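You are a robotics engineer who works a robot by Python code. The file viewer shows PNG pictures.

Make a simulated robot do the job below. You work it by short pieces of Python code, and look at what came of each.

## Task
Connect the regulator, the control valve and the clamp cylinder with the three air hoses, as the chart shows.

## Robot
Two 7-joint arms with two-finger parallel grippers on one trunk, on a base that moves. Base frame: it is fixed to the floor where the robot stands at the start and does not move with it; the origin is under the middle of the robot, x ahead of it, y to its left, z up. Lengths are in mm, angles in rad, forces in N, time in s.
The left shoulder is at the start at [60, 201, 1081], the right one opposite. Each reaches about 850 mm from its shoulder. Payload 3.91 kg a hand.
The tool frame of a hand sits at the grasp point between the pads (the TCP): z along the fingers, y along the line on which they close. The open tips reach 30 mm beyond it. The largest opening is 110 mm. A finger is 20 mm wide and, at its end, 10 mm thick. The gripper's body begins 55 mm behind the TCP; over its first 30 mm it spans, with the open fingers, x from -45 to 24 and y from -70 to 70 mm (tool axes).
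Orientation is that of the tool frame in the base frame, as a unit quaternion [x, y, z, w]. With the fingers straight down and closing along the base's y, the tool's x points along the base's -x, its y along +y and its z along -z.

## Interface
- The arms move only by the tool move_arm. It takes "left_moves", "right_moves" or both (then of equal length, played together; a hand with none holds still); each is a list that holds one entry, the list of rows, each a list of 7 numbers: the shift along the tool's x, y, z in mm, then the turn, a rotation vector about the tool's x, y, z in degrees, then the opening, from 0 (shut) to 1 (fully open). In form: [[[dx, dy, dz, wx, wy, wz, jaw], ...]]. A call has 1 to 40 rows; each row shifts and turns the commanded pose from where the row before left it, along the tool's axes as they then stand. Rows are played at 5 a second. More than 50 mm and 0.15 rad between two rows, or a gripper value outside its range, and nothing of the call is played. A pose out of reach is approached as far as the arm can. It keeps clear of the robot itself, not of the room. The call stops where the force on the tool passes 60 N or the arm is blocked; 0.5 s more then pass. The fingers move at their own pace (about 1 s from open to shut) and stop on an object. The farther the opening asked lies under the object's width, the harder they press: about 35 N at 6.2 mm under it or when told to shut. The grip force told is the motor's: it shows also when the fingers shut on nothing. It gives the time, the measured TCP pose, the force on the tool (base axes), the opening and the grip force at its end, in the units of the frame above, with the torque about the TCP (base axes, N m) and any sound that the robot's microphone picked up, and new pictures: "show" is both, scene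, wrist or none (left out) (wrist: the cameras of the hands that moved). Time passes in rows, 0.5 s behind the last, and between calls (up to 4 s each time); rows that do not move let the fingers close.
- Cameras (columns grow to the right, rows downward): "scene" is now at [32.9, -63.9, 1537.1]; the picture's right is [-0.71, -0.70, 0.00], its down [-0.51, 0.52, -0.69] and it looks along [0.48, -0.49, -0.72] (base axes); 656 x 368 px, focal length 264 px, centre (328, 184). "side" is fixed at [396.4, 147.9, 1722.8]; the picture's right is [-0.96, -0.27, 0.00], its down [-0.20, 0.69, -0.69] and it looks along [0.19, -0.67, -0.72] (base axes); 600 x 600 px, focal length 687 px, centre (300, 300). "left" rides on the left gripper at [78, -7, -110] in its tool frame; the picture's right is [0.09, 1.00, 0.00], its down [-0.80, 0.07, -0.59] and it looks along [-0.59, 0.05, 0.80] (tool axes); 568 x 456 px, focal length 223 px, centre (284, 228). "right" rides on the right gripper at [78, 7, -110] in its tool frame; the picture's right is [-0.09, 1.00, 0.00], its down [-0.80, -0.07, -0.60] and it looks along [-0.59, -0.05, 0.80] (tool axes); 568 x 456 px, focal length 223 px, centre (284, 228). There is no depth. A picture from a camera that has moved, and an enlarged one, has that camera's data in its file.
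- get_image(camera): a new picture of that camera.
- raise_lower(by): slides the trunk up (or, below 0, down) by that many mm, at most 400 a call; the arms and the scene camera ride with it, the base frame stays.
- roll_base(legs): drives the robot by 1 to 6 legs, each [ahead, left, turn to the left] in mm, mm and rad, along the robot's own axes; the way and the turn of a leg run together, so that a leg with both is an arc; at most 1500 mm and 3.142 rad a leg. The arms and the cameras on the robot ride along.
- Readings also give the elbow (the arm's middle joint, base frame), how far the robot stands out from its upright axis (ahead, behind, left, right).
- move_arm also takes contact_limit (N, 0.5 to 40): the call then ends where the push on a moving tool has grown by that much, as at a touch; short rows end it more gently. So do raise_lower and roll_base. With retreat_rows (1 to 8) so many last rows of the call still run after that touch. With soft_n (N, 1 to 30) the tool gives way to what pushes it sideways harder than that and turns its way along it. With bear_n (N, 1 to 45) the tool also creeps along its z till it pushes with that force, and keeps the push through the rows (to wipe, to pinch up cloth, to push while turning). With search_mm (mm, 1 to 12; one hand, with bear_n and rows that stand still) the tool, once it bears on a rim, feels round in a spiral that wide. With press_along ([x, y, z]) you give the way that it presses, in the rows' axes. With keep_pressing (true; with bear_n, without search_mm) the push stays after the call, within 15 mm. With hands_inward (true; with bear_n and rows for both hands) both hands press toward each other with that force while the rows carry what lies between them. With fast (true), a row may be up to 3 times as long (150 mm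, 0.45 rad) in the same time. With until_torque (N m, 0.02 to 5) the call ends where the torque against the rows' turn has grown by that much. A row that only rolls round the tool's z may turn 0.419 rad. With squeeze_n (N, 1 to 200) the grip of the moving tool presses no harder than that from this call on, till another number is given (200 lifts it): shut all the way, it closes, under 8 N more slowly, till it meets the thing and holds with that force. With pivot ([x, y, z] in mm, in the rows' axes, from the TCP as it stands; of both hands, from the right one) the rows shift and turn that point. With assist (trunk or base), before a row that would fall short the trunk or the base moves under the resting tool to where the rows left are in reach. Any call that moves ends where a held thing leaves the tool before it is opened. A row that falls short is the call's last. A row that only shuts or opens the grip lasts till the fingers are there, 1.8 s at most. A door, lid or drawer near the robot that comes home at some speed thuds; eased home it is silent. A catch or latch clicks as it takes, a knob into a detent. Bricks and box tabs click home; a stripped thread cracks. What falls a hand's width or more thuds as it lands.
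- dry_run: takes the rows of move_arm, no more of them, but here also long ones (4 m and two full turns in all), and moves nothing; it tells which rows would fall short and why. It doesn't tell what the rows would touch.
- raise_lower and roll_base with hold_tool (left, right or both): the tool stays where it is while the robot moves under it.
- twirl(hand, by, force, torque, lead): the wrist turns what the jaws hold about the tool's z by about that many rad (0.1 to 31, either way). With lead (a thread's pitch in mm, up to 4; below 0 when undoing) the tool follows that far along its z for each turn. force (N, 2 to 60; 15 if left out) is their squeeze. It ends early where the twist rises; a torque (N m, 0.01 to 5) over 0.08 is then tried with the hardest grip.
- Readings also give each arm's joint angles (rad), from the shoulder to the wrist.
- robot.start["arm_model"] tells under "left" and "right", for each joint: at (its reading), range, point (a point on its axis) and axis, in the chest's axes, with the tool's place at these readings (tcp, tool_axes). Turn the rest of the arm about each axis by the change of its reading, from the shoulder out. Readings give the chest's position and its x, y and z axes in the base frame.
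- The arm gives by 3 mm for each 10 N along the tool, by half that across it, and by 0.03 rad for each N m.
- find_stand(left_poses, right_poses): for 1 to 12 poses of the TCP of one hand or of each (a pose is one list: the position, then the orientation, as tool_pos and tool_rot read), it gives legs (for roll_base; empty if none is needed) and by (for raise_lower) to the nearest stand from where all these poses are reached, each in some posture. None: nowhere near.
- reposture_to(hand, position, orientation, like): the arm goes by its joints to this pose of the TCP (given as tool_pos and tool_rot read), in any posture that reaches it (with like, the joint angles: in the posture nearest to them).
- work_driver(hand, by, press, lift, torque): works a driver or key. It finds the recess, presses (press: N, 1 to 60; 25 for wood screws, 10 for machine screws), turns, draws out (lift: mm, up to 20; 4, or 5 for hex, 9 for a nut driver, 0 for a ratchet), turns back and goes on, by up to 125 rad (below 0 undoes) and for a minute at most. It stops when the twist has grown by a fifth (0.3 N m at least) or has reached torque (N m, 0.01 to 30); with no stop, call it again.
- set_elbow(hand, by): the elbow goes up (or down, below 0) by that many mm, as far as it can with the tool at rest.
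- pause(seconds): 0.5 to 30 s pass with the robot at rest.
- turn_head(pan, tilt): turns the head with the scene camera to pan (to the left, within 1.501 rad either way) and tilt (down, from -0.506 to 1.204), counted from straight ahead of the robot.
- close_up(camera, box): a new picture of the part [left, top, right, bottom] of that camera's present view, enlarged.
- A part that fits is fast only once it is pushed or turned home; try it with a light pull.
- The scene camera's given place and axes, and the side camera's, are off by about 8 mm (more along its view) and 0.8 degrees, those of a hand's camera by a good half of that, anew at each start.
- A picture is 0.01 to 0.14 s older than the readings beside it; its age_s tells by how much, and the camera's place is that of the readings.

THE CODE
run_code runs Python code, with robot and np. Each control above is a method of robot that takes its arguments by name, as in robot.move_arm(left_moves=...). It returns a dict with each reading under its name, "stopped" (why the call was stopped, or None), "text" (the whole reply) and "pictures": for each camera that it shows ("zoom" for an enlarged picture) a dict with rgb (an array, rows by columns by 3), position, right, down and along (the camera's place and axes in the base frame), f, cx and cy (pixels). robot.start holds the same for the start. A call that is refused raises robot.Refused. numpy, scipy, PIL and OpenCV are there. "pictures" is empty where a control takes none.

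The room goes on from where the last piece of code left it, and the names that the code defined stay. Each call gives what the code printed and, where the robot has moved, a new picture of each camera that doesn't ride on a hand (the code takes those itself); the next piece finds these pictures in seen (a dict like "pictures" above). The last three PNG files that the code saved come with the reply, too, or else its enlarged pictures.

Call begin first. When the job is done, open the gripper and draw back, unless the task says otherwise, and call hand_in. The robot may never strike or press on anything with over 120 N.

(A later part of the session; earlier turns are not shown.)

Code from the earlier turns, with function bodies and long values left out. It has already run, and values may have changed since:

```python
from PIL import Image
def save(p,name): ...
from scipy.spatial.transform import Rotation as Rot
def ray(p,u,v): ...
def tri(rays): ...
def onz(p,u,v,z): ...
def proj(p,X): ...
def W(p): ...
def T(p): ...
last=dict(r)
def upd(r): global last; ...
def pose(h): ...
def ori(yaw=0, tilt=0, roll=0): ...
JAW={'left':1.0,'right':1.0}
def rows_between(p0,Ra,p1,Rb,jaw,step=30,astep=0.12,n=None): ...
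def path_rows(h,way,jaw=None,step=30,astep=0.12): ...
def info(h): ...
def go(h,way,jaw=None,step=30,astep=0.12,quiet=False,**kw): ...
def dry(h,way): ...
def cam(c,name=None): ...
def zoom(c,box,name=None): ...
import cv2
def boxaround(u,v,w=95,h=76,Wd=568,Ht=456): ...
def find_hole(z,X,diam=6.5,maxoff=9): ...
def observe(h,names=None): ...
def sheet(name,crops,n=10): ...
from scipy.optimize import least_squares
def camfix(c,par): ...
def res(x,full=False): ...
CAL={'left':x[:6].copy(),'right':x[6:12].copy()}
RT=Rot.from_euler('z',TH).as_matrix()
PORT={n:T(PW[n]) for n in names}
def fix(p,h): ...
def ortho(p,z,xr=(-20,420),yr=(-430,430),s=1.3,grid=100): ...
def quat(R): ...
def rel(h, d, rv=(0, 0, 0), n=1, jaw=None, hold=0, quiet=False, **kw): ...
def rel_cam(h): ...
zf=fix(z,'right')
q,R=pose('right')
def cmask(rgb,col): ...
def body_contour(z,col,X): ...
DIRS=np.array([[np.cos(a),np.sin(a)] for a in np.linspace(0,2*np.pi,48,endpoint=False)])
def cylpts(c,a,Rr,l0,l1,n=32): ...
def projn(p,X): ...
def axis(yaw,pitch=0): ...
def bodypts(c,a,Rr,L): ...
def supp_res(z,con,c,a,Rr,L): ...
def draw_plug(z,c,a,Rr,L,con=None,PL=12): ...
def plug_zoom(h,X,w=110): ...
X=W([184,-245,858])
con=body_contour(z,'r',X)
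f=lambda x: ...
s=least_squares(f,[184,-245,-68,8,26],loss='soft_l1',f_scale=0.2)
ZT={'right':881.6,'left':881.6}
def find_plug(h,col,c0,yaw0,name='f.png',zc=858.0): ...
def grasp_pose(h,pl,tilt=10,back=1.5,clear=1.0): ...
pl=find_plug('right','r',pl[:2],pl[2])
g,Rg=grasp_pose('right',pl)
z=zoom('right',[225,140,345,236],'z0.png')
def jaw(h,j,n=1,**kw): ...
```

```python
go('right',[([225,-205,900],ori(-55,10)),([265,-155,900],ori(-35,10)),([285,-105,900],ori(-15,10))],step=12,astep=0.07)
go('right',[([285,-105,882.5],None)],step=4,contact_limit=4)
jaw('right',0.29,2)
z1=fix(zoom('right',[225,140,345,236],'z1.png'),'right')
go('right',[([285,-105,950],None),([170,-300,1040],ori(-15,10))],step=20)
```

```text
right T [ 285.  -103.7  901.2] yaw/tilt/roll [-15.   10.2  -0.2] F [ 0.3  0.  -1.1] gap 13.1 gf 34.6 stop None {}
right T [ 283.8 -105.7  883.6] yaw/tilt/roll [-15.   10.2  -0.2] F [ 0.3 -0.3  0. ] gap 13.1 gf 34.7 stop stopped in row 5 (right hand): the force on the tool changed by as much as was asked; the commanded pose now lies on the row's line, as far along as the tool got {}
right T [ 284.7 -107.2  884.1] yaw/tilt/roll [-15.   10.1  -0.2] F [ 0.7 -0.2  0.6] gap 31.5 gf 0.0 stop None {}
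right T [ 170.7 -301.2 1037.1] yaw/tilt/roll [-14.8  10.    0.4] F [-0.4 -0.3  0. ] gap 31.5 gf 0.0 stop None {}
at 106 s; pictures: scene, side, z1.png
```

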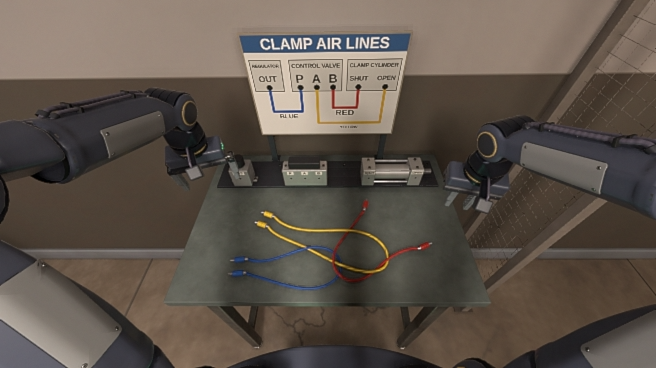

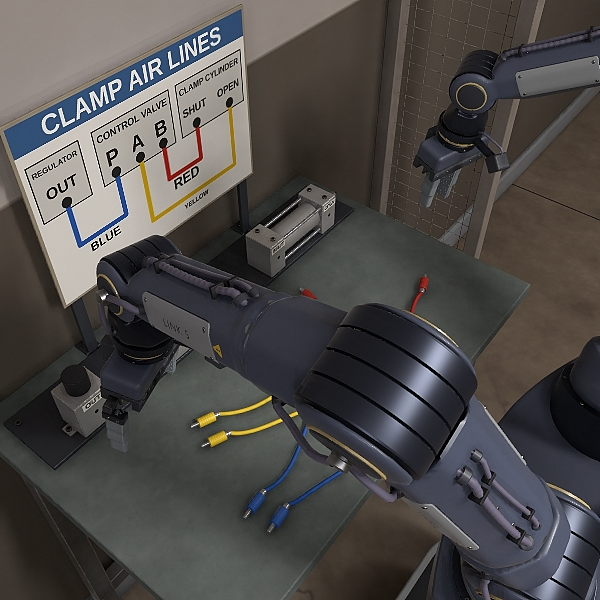

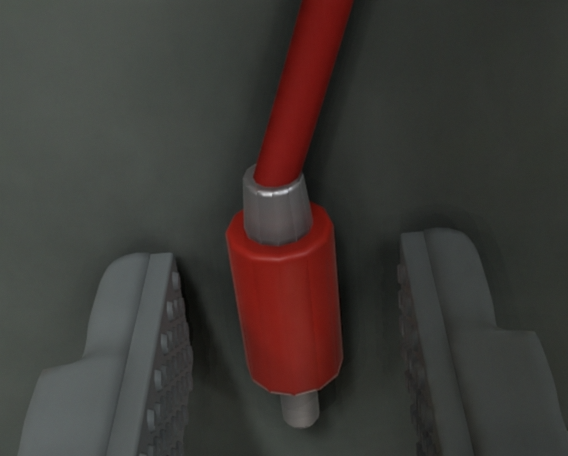

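```python
zs=zoom('scene',[190,150,460,302],'s.png')
for n in PORT: print(n,proj(zs,W(PORT[n])))
Image.fromarray(ortho(zs,856)).save('o1.png')
```

```text
OUT [118.5  62.9]
P [240.8  63.4]
A [274.2  63.4]
B [307.3  63.6]
SHUT [425.5  64.5]
OPEN [536.7  65.3]
at 106 s; pictures: s.png, o1.png
```

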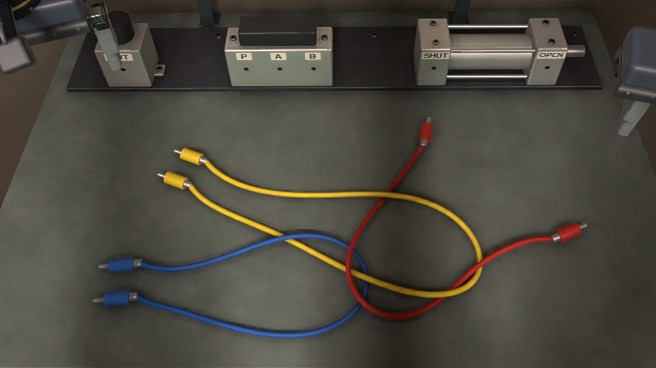

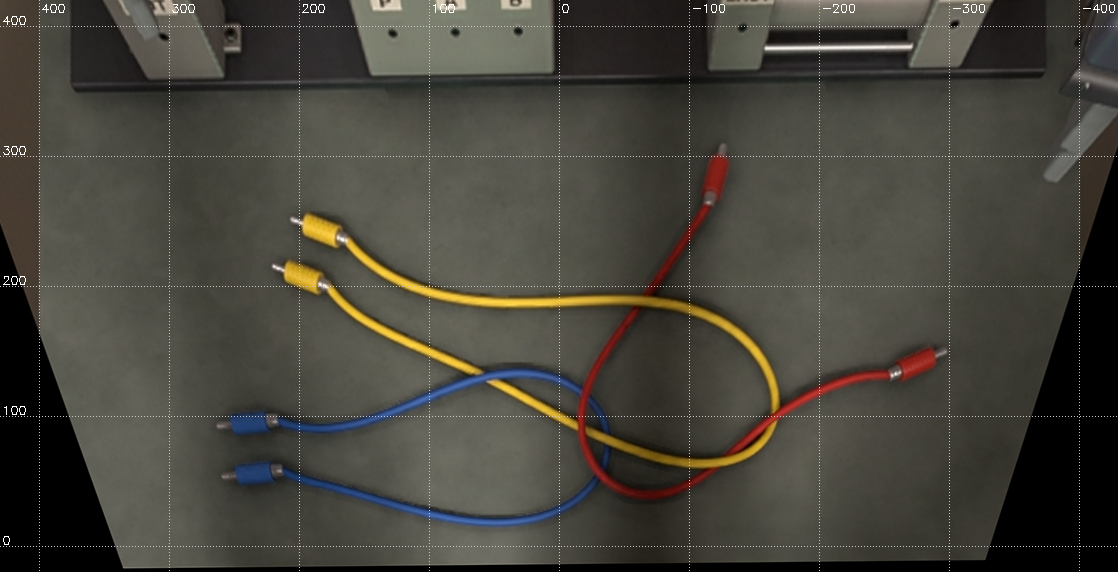

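```python
pts3=[PORT['P'],PORT['A'],PORT['B'],PORT['SHUT'],PORT['OPEN'],[254.9,191.8,858],[217.8,204.7,858],[146,-259,858],[108,247,858],[69,244,858]]
pts2=[(246.5,69),(280,69),(313.5,69),(433,68.5),(548,67.5),(192,156),(175,180),(569,232),(120,265),(116,298)]
def f(par):
    CAL['scene']=par;p=fix(zs,'scene');return np.r_[(projn(p,np.array([W(q) for q in pts3]))-np.array(pts2)).ravel(),par[:3]/10,par[3:]*50]
s=least_squares(f,np.zeros(6));CAL['scene']=s.x;print(s.x,s.fun)
def top(name='o1.png'):
    z=fix(zoom('scene',[170,140,490,320]),'scene');Image.fromarray(ortho(z,856)).save(name);return z
go('left',[([60,440,1080],ori(20,10))])
go('right',[([230,0,1000],ori(20,10)),([250,180,925],ori(68,10))])
print(last['right_joint angles'])
upd(robot.pause(seconds=0.5))
pl=find_plug('right','y',[255,192],68)
```

```text
[-0.9  1.3 14.   0.  -0.   0. ] [-0.5  0.4 -0.2 -0.1 -0.  -0.2  0.7 -0.4 -0.8 -0.  -0.9 -0.2  0.9  0.6  0.2  0.7  1.1 -0.8 -0.5  0.1 -0.1  0.1  1.4  0.5 -0.5  0.6]
left T [  60.   440.4 1078.7] yaw/tilt/roll [19.9 10.1  0.3] F [-0.7  0.1 -0.2] gap 109.9 gf 0.1 stop None {}
right T [248.9 179.8 925.1] yaw/tilt/roll [68.  10.   0.3] F [ 0.   0.2 -0.2] gap 31.5 gf 0.2 stop None {}
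[-0.356, 1.342, 0.696, 0.96, -0.96, 1.196, -0.12]
plug [251.32, 192.06, 68.54, 7.5, 27.04] 0.23
at 113 s; pictures: scene, side, f.png
```

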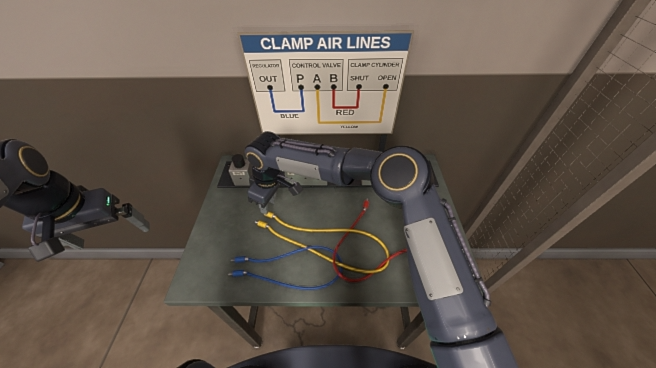

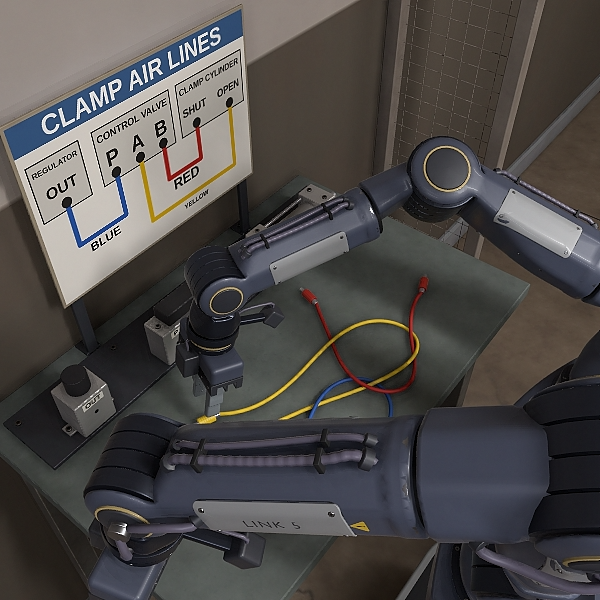

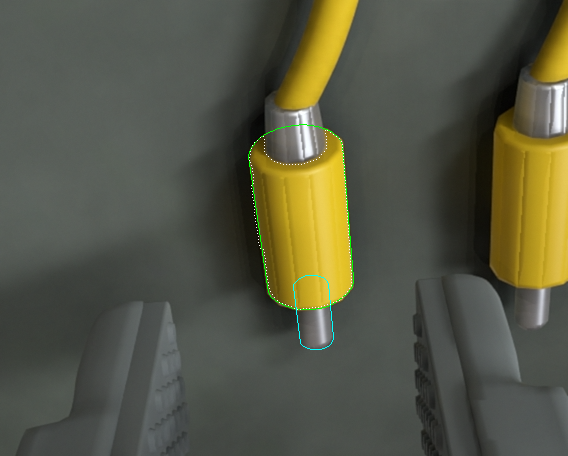

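```python
def lower_on(h,col,pl,back=1.5):
    g,Rg=grasp_pose(h,pl,back=back)
    go(h,[(g+[0,0,16],Rg)],step=12,quiet=True)
    upd(robot.pause(seconds=0.5))
    pl=find_plug(h,col,pl[:2],pl[2])
    g,Rg=grasp_pose(h,pl,back=back)
    go(h,[(g+[0,0,14],Rg)],step=4,quiet=True)
    r=rel(h,[0,0,-19],n=12,contact_limit=3)
    rel(h,[0,0,0.6],hold=1)
    return pl
pl=lower_on('right','y',pl)
z=zoom('right',[225,140,345,236],'z0.png')
```

```text
plug [252.56, 193.05, 68.49, 7.56, 27.32] 0.25
right T [249.3 188.4 881.2] yaw/tilt/roll [68.4  9.8 -0.2] F [ 0.4 -0.6  0.3] gap 31.5 gf 0.0 stop stopped in row 12 (right hand): the force on the tool changed by as much as was asked; the commanded pose now lies on the row's line, as far along as the tool got {}
right T [249.3 188.6 881.3] yaw/tilt/roll [68.4 10.  -0.3] F [-0.   0.3 -0.4] gap 31.5 gf 0.0 stop None {}
at 119 s; pictures: scene, side, f.png, z0.png
```

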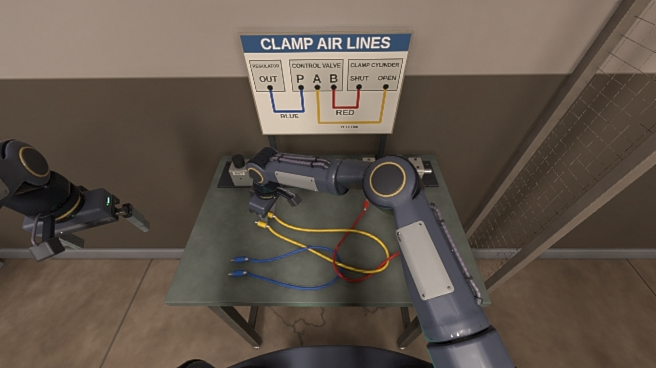

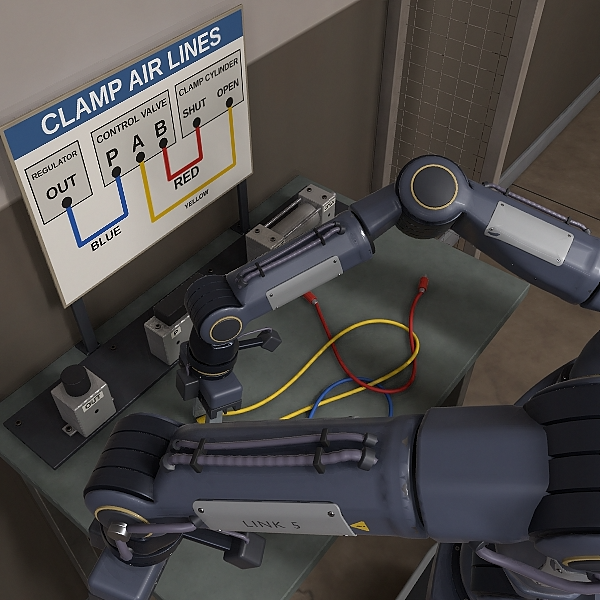

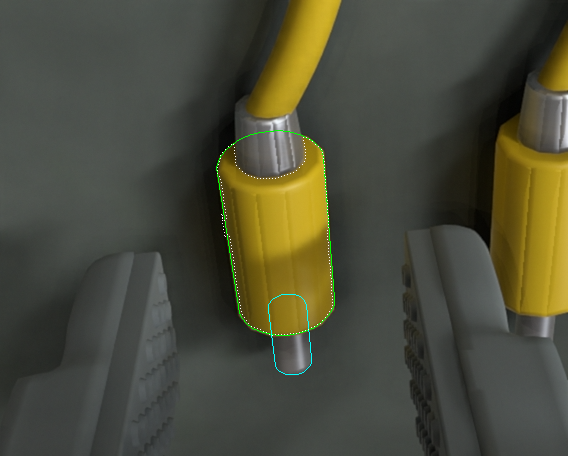

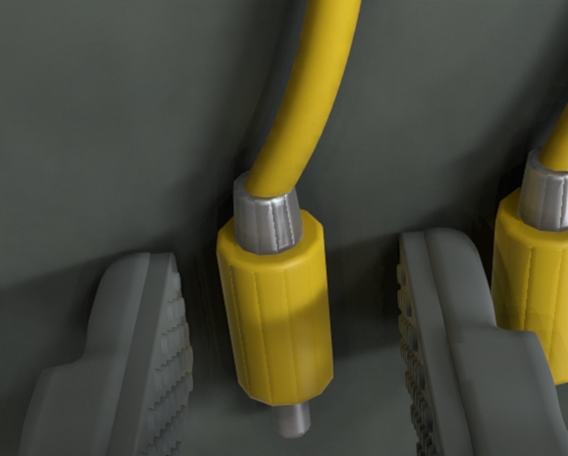

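```python
def trel(h,d,n=1,hold=0,**kw):
    r=upd(robot.move_arm(**{h+'_moves':[[[d[0]/n,d[1]/n,d[2]/n,0,0,0,JAW[h]]]*n+[[0,0,0,0,0,0,JAW[h]]]*hold]},**kw));return r
trel('right',[0,-2,0])
jaw('right',0.0,3)
zg=fix(zoom('right',[225,140,345,236],'z0.png'),'right');qg,Rgq=pose('right')
go('right',[([250,180,920],None),([270,110,1000],ori(55,10)),([285,10,1080],ori(35,10))],step=15,astep=0.07)
```

```text
right T [250.6 186.5 880.7] yaw/tilt/roll [68.6  9.9 -0.1] F [-0.2 -0.4  0.7] gap 13.6 gf 35.3 stop None {}
right T [ 287.    10.6 1081.9] yaw/tilt/roll [34.7 10.2  0.2] F [ 0.4 -0.4  0. ] gap 13.6 gf 35.0 stop None {}
at 125 s; pictures: scene, side, z0.png
```

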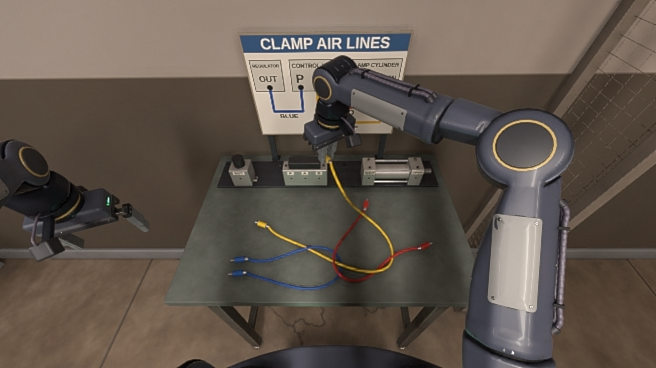

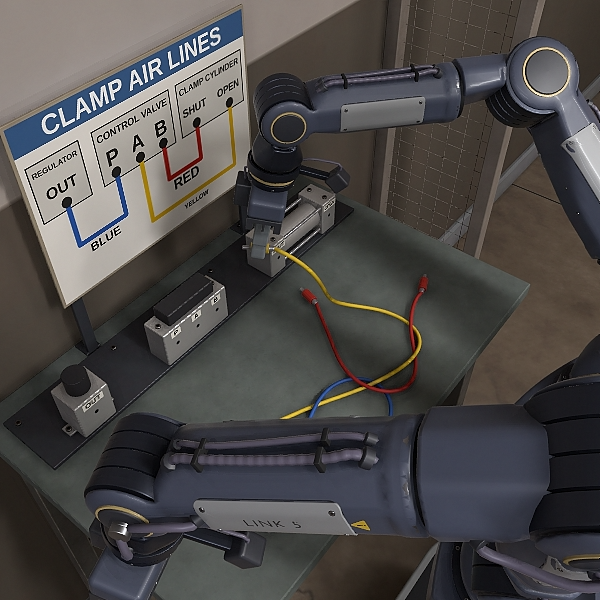

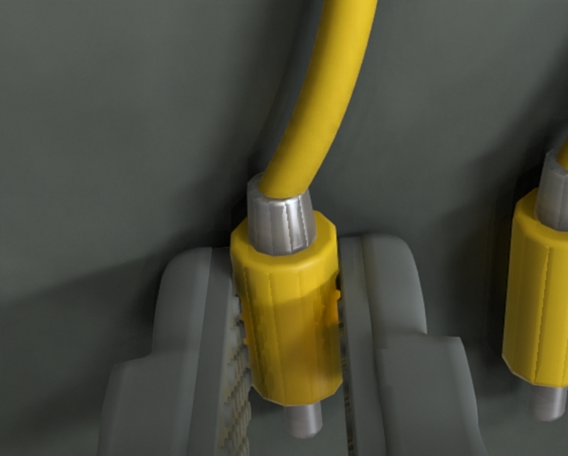

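```python
xx,e=tri([ray(seen['side'],65,307),ray(fix(seen['scene'],'scene'),261,133)]);print('chart corner',T(xx),e)
go('right',[([290,-130,1110],ori(15,10)),([295,-272,1080],ori(0,10)),([305,-272,1000],ori(0,10))],step=15,astep=0.07)
cam('right','r.png')
```

```text
chart corner [477.7 225.8 997.6] [1.0, 1.0]
right T [ 302.6 -272.3  997.8] yaw/tilt/roll [ 0.  10.  -0.2] F [-0.6  0.3 -0.8] gap 13.6 gf 34.8 stop None {}
at 131 s; pictures: scene, side, r.png
```

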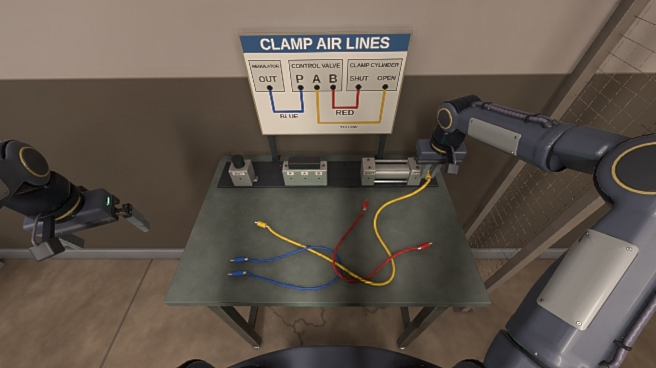

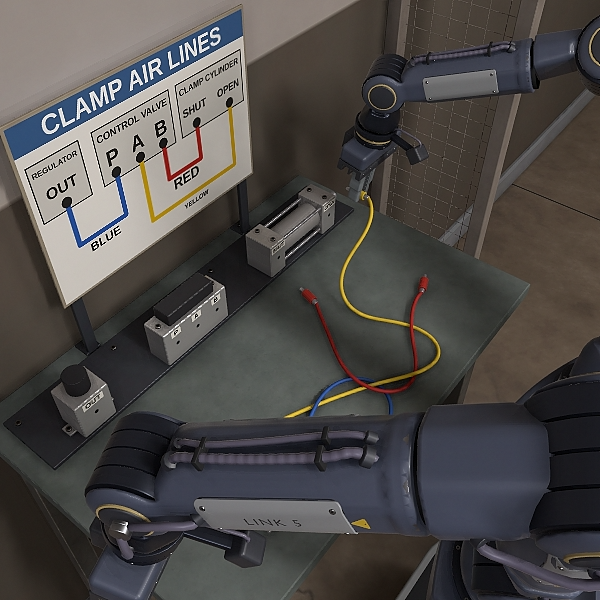

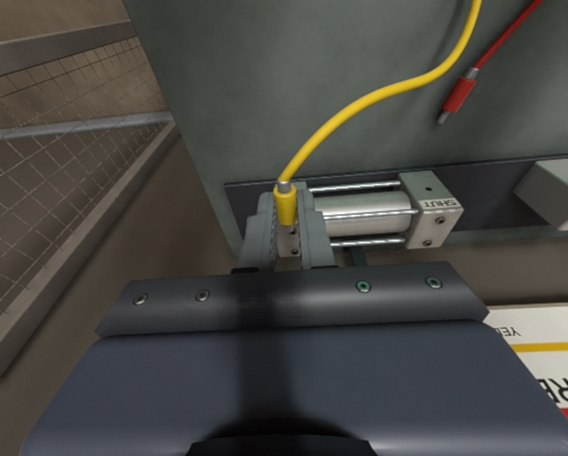

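```python
def inhand(z,q,R,col,name=None):
    c0=q+R@np.array([-1.5,0,24]);con=body_contour(z,col,c0)
    def mk(x):
        a=R@Rot.from_euler('zy',[x[3],x[4]],degrees=True).as_matrix()@(ori(0,10).T@axis(0))
        return q+R@x[:3],a
    f=lambda x: np.r_[supp_res(z,con,*mk(x),7.55,27.1),x[4]*0.15]
    s=least_squares(f,[-1.5,0,24,0,0],loss='soft_l1',f_scale=0.15);c,a=mk(s.x)
    print('in hand',s.x.round(2).tolist(),round(s.fun.std(),2))
    if name: Image.fromarray(draw_plug(z,c,a,7.55,27.1,con)).save(name)
    return s.x[:3],R.T@a
ch,ah=inhand(zg,qg,Rgq,'y','f.png');print(T(qg+Rgq@ch),RT.T@Rgq@ah)
go('right',[([322,-272,921.5],ori(0,10))],step=10)
upd(robot.pause(seconds=0.5))
z=fix(zoom('right',[235,165,340,250],'z1.png'),'right')
cam('right','r.png')
```

```text
in hand [-3.95, 1.67, 22.67, 0.21, 0.68] 0.28
[251.9 194.4 859.1] [ 0.4  0.9 -0. ]
right T [ 321.7 -272.4  922.4] yaw/tilt/roll [-0.1 10.   0.3] F [ 0.1 -0.1 -0.7] gap 13.6 gf 35.3 stop None {}
at 134 s; pictures: scene, side, f.png, z1.png, r.png
```

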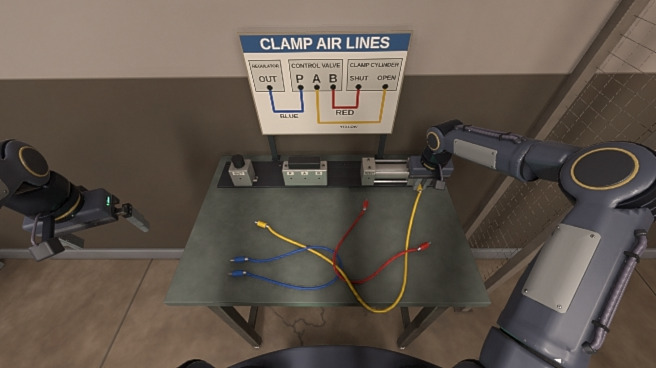

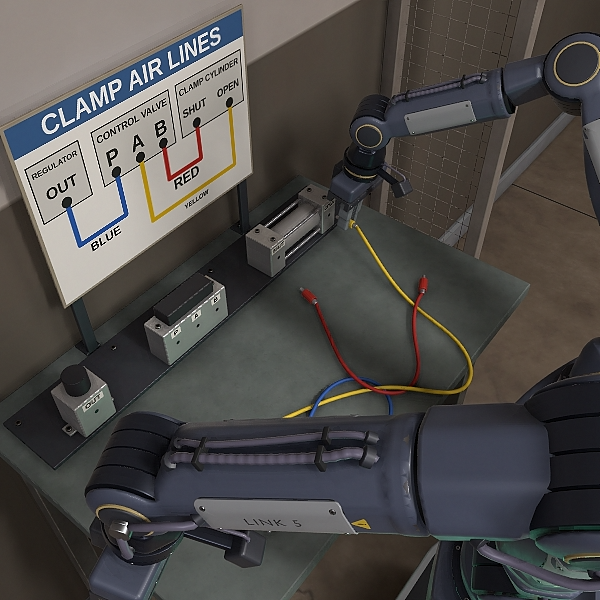

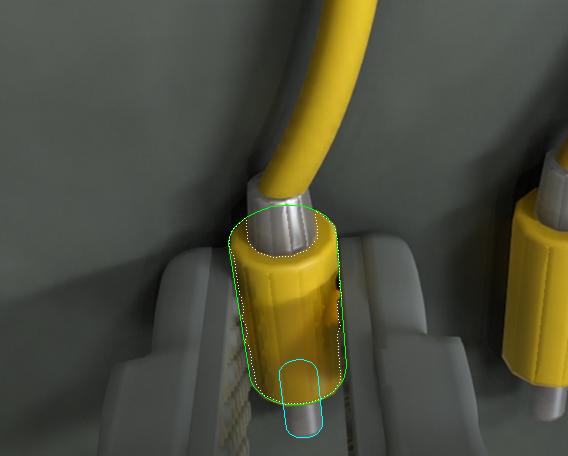

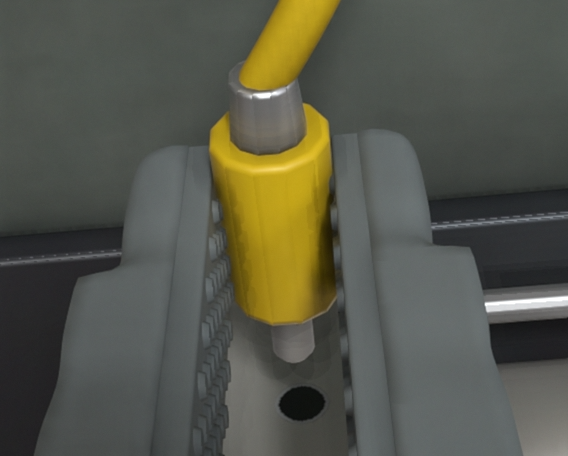

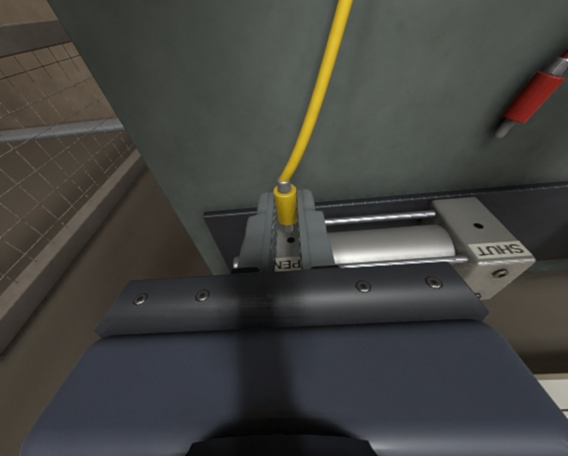

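```python
def hole_offset(h,n,z,ch,ah):
    q,R=pose(h);b=find_hole(z,W(PORT[n]),maxoff=8)
    o,d=ray(z,b[1],b[2]);o=T(o);d=RT.T@d;H=o+d*(367.3-o[0])/d[0]
    c=T(q+R@ch);a=RT.T@R@ah;tip=c+a*25.5
    print('hole',H,'diam',round(b[3],2),'tip',tip,'hole-tip',H-tip,'axis yaw/pitch',np.degrees([np.arctan2(a[1],a[0]),np.arcsin(a[2])]))
    return H-tip
q,R=pose('right');ch2,ah2=inhand(z,q,R,'y','f.png')
hole_offset('right','OPEN',z,ch2,ah2)
dry('left',[([150,200,1050],ori(-40,25)),([275,-60,945],ori(-85,42))])
go('left',[([150,200,1050],ori(-40,25)),([275,-60,945],ori(-85,42))],jaw=0.1,step=25,astep=0.1)
print(last['left_joint angles'])
upd(robot.pause(seconds=0.5))
L=fix(cam('left','l.png'),'left')
zl=plug_zoom('left',W([352,-272,898]),w=80);save(zl,'z0.png')
```

```text
in hand [-4.63, 1.4, 24.75, 1.05, 0.33] 0.27
hole [ 367.3 -270.4  900.4] diam 7.13 tip [ 356.1 -271.4  898.7] hole-tip [11.2  1.   1.7] axis yaw/pitch [-1.1 -0.3]
every row is in reach
left T [275.2 -60.4 944.1] yaw/tilt/roll [-85.   42.   -0.2] F [-0.6 -0.   0.9] gap 10.8 gf 0.1 stop None {}
[0.063, 1.028, 0.517, 1.396, -0.122, 0.651, -1.216]
at 140 s; pictures: scene, side, f.png, l.png, z0.png
```

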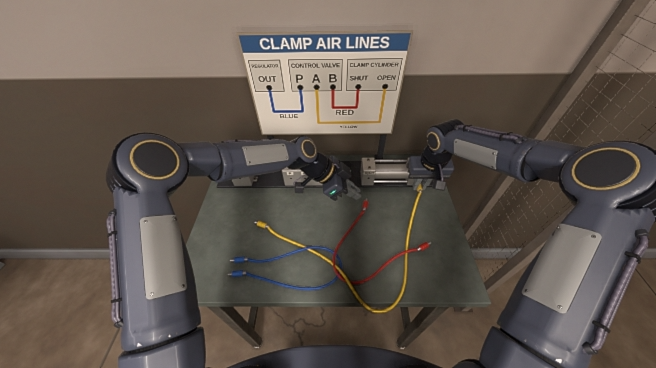

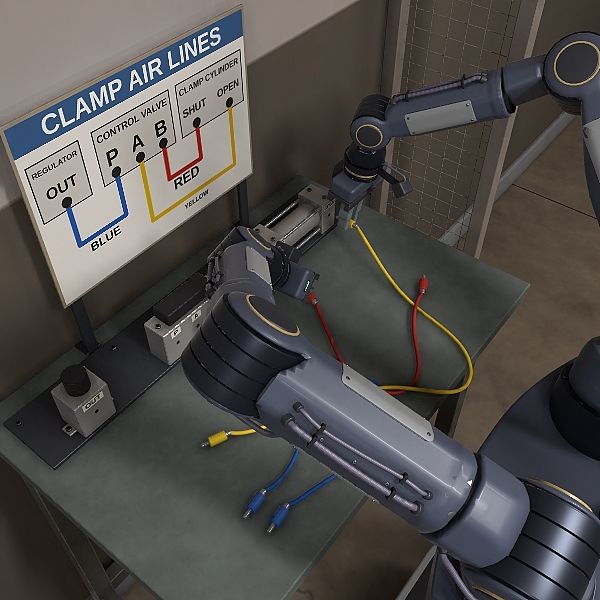

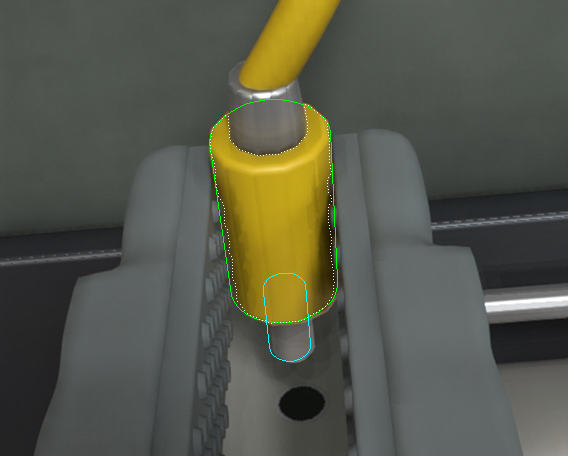

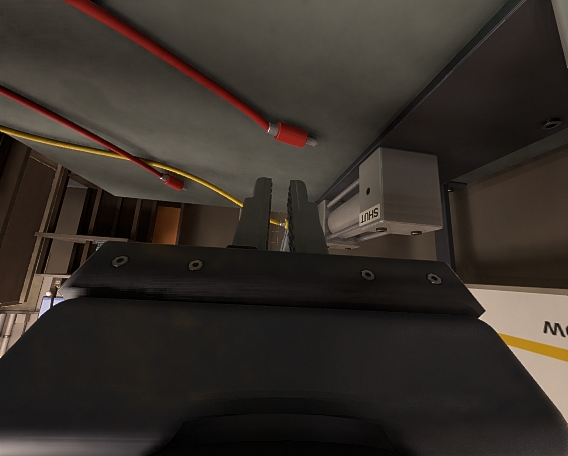

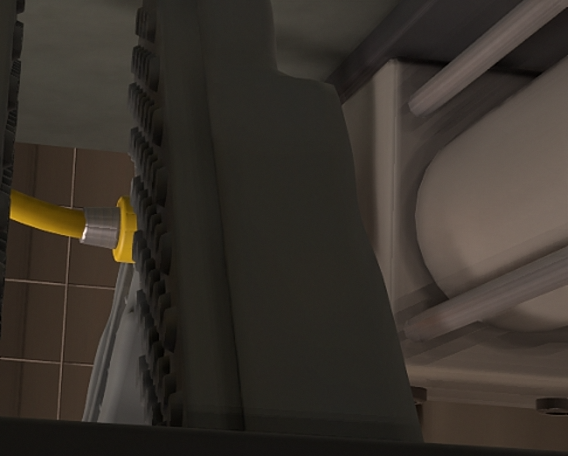

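```python
go('left',[([272,-130,948],ori(-62,42))],jaw=0.55,step=15,astep=0.08)
upd(robot.pause(seconds=0.7))
zl=plug_zoom('left',W([350,-272,898]),w=80);save(zl,'z0.png')
```

```text
left T [ 273.2 -129.3  947.1] yaw/tilt/roll [-62.3  41.7   0.2] F [0.2 0.1 0.8] gap 60.7 gf 0.1 stop None {}
at 143 s; pictures: scene, side, z0.png
```

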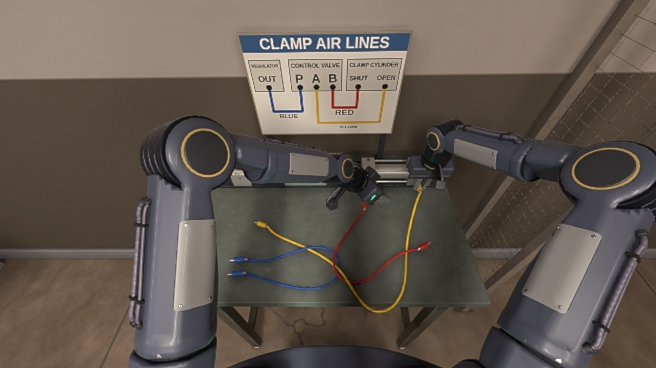

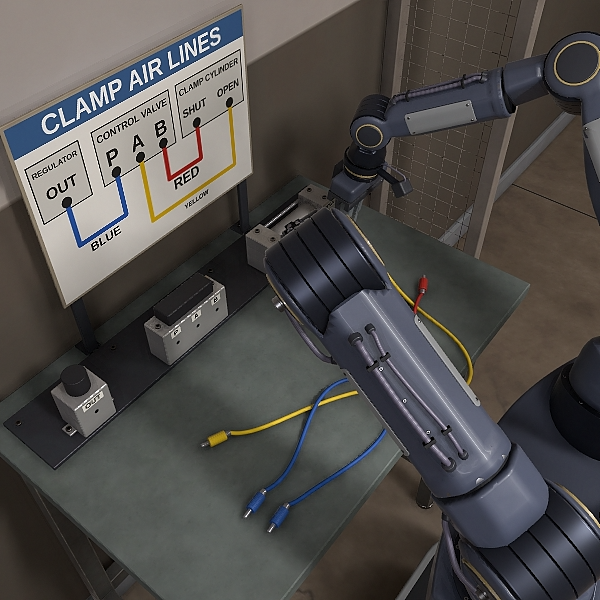

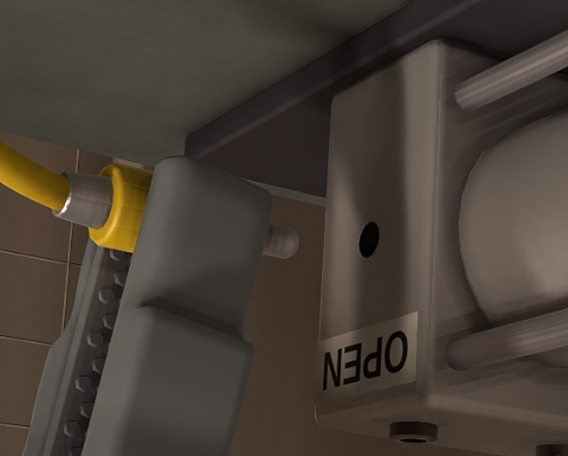

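```python
Hh,e=tri([ray(zl,369.5,239.5),ray(z,302,403.5)]);print(T(Hh),e)
Tp,e=tri([ray(zl,293,242.5),ray(z,293.5,347)]);print(T(Tp),e)
Fe,e=tri([ray(zl,64,195),ray(z,264,78)]);print(T(Fe),e)
d=T(Tp)-T(Fe);print(d,np.degrees([np.arctan2(d[1],d[0]),np.arcsin(d[2]/np.linalg.norm(d))]))
print('horizontal line',proj(zl,Tp),proj(zl,Tp-axis(0)*48),proj(zl,Tp+axis(0)*15))
print('diff',T(Hh)-T(Tp))
```

```text
[ 368.5 -270.8  898. ] [1.0, 1.0]
[ 351.5 -270.8  901.9] [1.0, 1.0]
[ 305.3 -270.4  902.6] [1.2, 1.2]
[46.2 -0.4 -0.6] [-0.5 -0.8]
horizontal line [296.3 246.7] [ 58.7 194.3] [362.8 261.4]
diff [17.   0.  -3.9]
at 143 s; pictures: none, as the robot has not moved
```

```python
rel('right',[13,0,-3.9],n=4,hold=2)
z=fix(zoom('right',[245,180,330,248],'z1.png'),'right')
zl=plug_zoom('left',W([358,-272,898]),w=80);save(zl,'z0.png')
```

```text
right T [ 336.  -270.7  918. ] yaw/tilt/roll [0.1 9.9 0.4] F [-0.3  0.1 -0.5] gap 13.6 gf 35.0 stop None {}
at 145 s; pictures: scene, side, z1.png, z0.png
```

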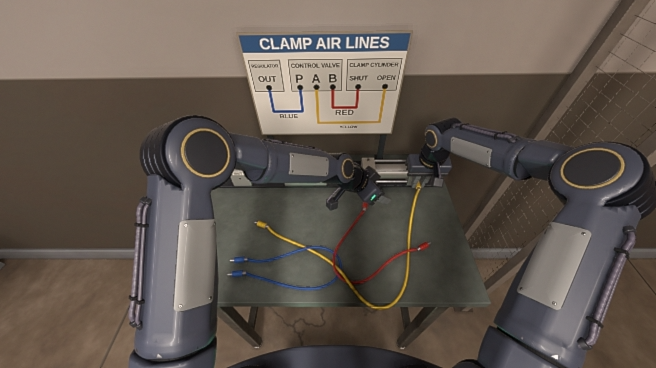

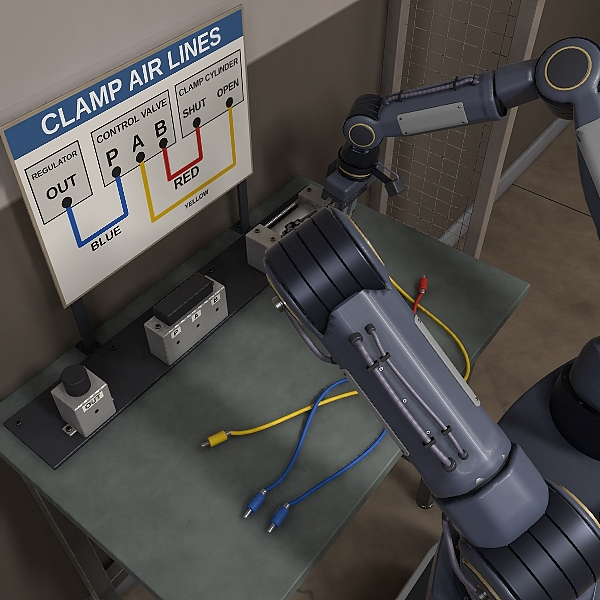

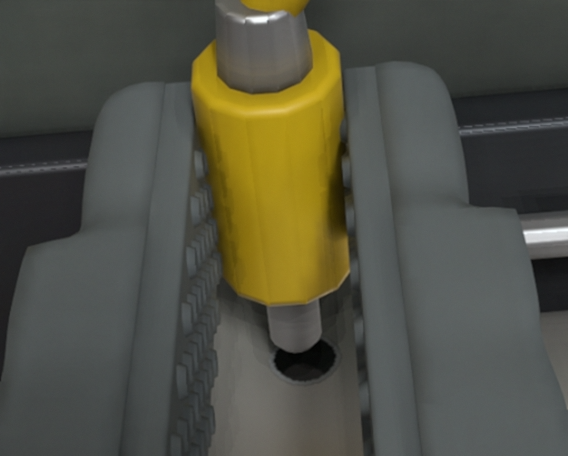

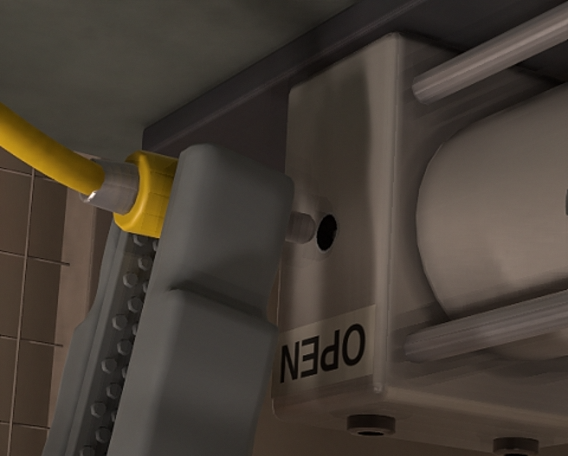

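```python
rel('right',[0,0.6,0],hold=1,quiet=True)
def look2(h,n,o=None):
    z=fix(zoom(h,[245,180,330,248],'z1.png'),h)
    zl=None
    if o: zl=plug_zoom(o,W(PORT[n]-[10,0,0]),w=80);save(zl,'z0.png')
    return z,zl
def extra(r):
    t=[l for l in r['text'].split('\n') if not any(l.startswith(k) for k in('time','left_','right_','trunk','robot x','stands','chest','head pan','right joints','left joints'))]
    if t: print('  >>',t)
for i in range(6):
    r=rel('right',[2,0,0],n=2,hold=2,contact_limit=10);extra(r)
    if r['stopped'] or np.linalg.norm(r['right_contact_force'])>6: break
z,zl=look2('right','OPEN','left')
```

```text
right T [ 337.6 -271.6  917.7] yaw/tilt/roll [0.1 9.9 0.4] F [ 0.5  0.3 -0.4] gap 13.6 gf 34.6 stop None {}
right T [ 337.8 -270.5  919.1] yaw/tilt/roll [0.1 9.9 0.4] F [-0.4  0.2 -0.3] gap 13.6 gf 35.2 stop None {}
right T [ 339.9 -270.9  920.4] yaw/tilt/roll [-0.2  9.8  0.2] F [-0.8 -2.4  0. ] gap 13.6 gf 34.6 stop None {}
right T [ 341.1 -271.5  918.5] yaw/tilt/roll [-0.2  9.7  0.2] F [-3.5 -2.6  1.7] gap 13.6 gf 34.9 stop None {}
right T [ 343.8 -271.8  919.5] yaw/tilt/roll [-0.3  9.8  0.3] F [-3.4 -2.   1. ] gap 13.6 gf 35.5 stop None {}
right T [ 345.1 -271.4  920.3] yaw/tilt/roll [-0.2  9.4  0.4] F [-5.4 -2.9  1.5] gap 13.6 gf 34.7 stop None {}
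at 151 s; pictures: scene, side, z1.png, z0.png
```

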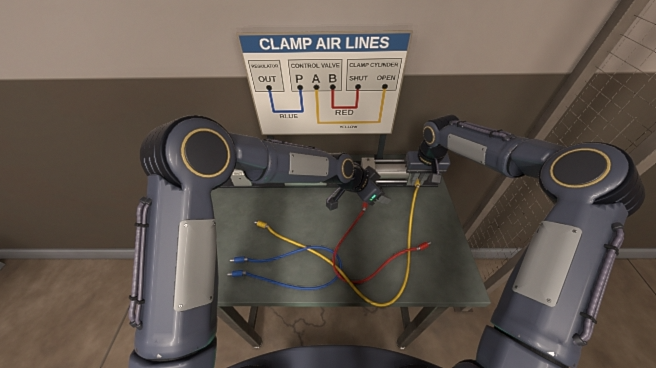

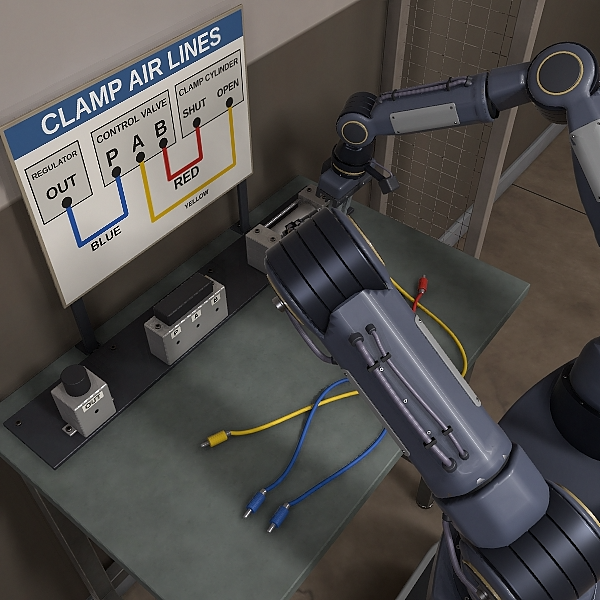

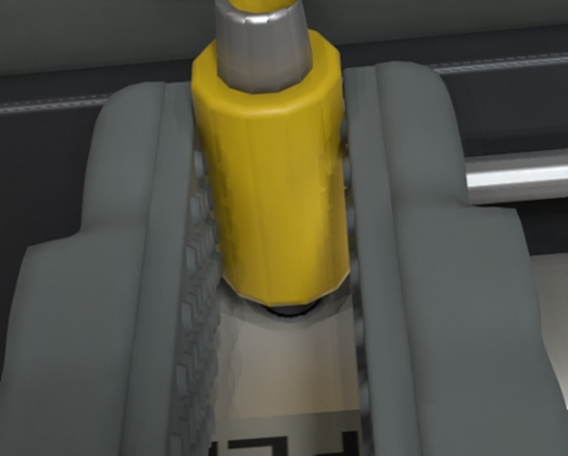

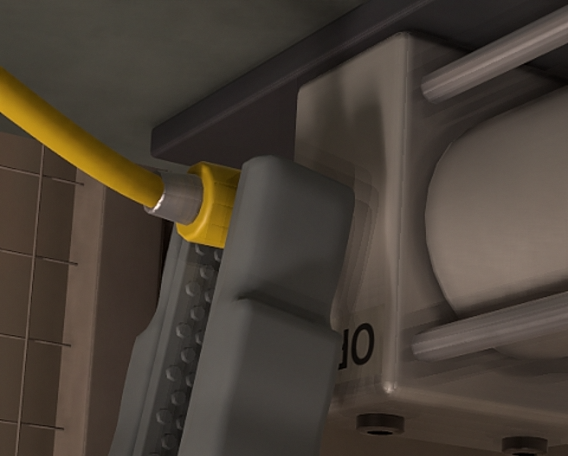

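```python
rel('right',[0,-0.5,0.3],hold=1,quiet=True)
for i in range(8):
    r=rel('right',[1.5,0,0],n=1,hold=3);extra(r)
    if r['stopped'] or np.linalg.norm(r['right_contact_force'])>20: break
z,zl=look2('right','OPEN','left')
```

```text
right T [ 345.4 -271.3  920.3] yaw/tilt/roll [-0.2  9.4  0.4] F [-7.1 -0.9  1.5] gap 13.6 gf 35.2 stop None {}
right T [ 346.2 -271.6  920. ] yaw/tilt/roll [-0.2  9.3  0.2] F [-9.6 -0.7  2.1] gap 13.6 gf 35.0 stop None {}
right T [ 347.5 -273.5  918.6] yaw/tilt/roll [-0.   9.1  0.3] F [-12.   -0.5   1.7] gap 13.6 gf 35.2 stop None {}
right T [ 349.  -272.2  919. ] yaw/tilt/roll [-0.   9.2  0.3] F [-9.8 -0.4  2.3] gap 13.6 gf 35.7 stop None {}
right T [ 352.  -272.4  919.1] yaw/tilt/roll [-0.   9.2  0.3] F [-9.4 -0.8  2.6] gap 13.6 gf 34.6 stop None {'heard': 'snap'}
  >> ['heard: snap']
right T [ 352.6 -272.4  919.2] yaw/tilt/roll [-0.   9.1  0.3] F [-12.4  -0.3   2.8] gap 13.6 gf 34.7 stop None {}
right T [ 351.1 -272.6  919.3] yaw/tilt/roll [-0.   8.8  0.2] F [-15.6   0.4   1.4] gap 13.6 gf 35.4 stop None {}
right T [ 351.2 -272.6  919.4] yaw/tilt/roll [-0.   8.7  0.3] F [-22.2  -1.6   4.7] gap 13.6 gf 35.2 stop None {}
at 159 s; pictures: scene, side, z1.png, z0.png
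```

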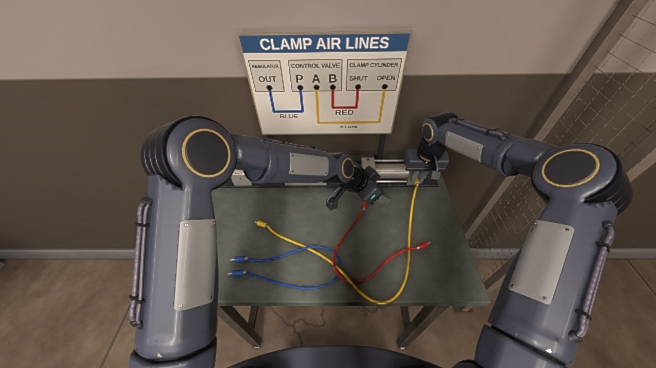

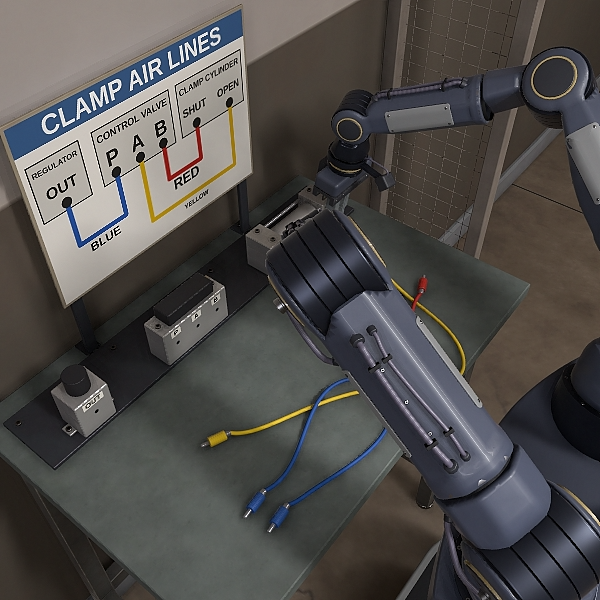

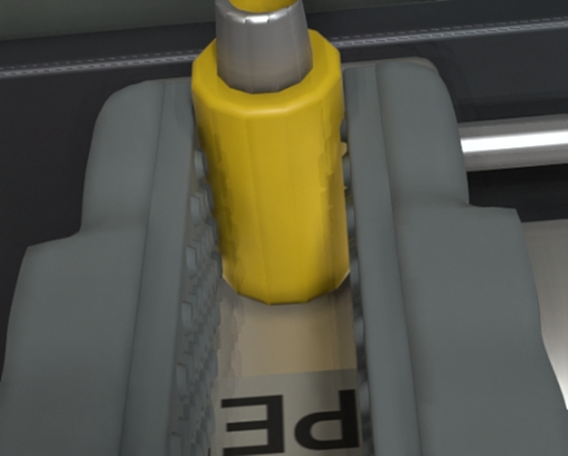

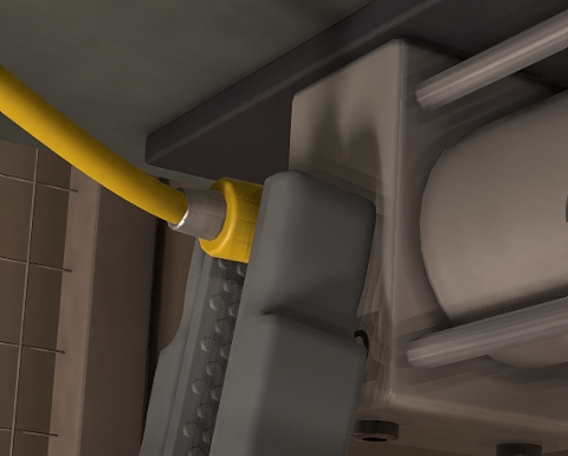

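```python
def FT(h): return RT.T@np.array(last[h+'_contact_force'])
def unload_test(h,pull=3.5):
    for i in range(14):
        f=FT(h)[0]
        if f>pull: break
        rel(h,[-(2.0 if f<-8 else 1.0),0,0],hold=3)
    z=zoom(h,[245,180,330,248],'z1.png')
    rel(h,[max(0,FT(h)[0])*0.4+0.4,0,0],hold=3)
unload_test('right')
```

```text
right T [ 351.1 -272.6  919.3] yaw/tilt/roll [-0.   8.9  0.4] F [-16.9  -0.5   3.8] gap 13.6 gf 35.5 stop None {}
right T [ 351.  -272.5  919.2] yaw/tilt/roll [-0.   9.3  0.2] F [-11.   -2.9   2.1] gap 13.6 gf 35.5 stop None {}
right T [ 350.9 -272.5  919.1] yaw/tilt/roll [-0.2  9.4  0.2] F [-4.7 -1.3  2.2] gap 13.6 gf 35.1 stop None {}
right T [ 350.8 -272.6  919.1] yaw/tilt/roll [-0.2  9.5  0.3] F [-2.1 -1.4 -0.9] gap 13.6 gf 35.0 stop None {}
right T [ 350.8 -272.5  919. ] yaw/tilt/roll [-0.1  9.9  0.3] F [-0.5 -3.1 -2.3] gap 13.6 gf 35.4 stop None {}
right T [ 350.7 -272.6  919. ] yaw/tilt/roll [-0.2  9.9  0.3] F [ 2.9 -1.1 -3.2] gap 13.6 gf 34.7 stop None {}
right T [ 350.7 -272.5  918.9] yaw/tilt/roll [-0.3 10.   0.3] F [ 5.4 -2.3 -3.6] gap 13.6 gf 35.2 stop None {}
right T [ 350.7 -272.5  919. ] yaw/tilt/roll [-0.2 10.   0.2] F [ 1.  -1.9 -2.4] gap 13.6 gf 35.1 stop None {}
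at 166 s; pictures: scene, side, z1.png
```

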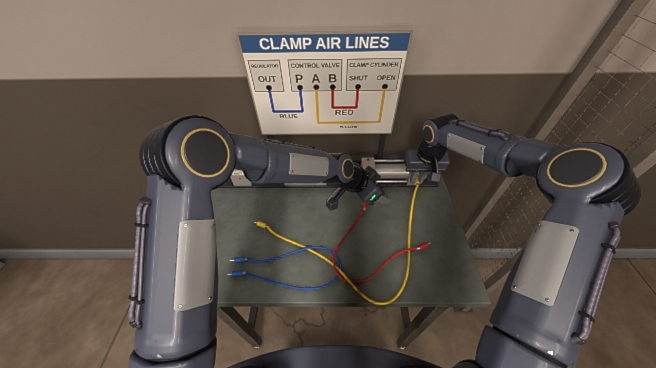

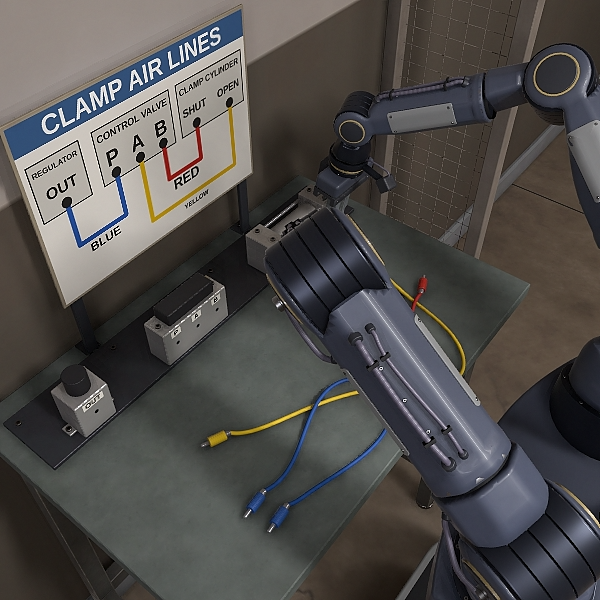

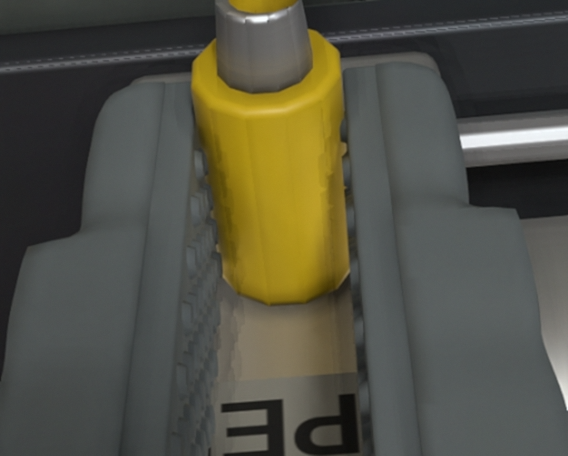

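```python
jaw('right',0.29,2)
rel('right',[-3,0,0],quiet=True)
rel('right',[-8,0,60],n=5)
zl=plug_zoom('left',W([352,-272,898]),w=80);save(zl,'z0.png')
go('right',[([200,-400,1060],ori(0,10))])
go('left',[([250,-60,1020],ori(-50,30)),([160,330,1040],ori(20,10))],jaw=0.29)
zt=top()
```

```text
right T [ 351.8 -271.9  919.4] yaw/tilt/roll [-0.2  9.9  0.3] F [-1.1  0.3  1.7] gap 31.3 gf 0.2 stop None {}
right T [ 341.5 -271.   978.9] yaw/tilt/roll [-0.2  9.9  0.3] F [-0.8 -0.4  0.1] gap 31.3 gf 0.0 stop None {}
right T [ 199.7 -400.7 1060.8] yaw/tilt/roll [ 0.3 10.3  0.1] F [ 0.4 -0.2 -0.9] gap 31.3 gf 0.0 stop None {}
left T [ 157.8  328.  1040.9] yaw/tilt/roll [20.4  9.9  0.1] F [ 0.6 -0.5  0.8] gap 31.5 gf 0.0 stop None {}
at 176 s; pictures: scene, side, z0.png, o1.png
```

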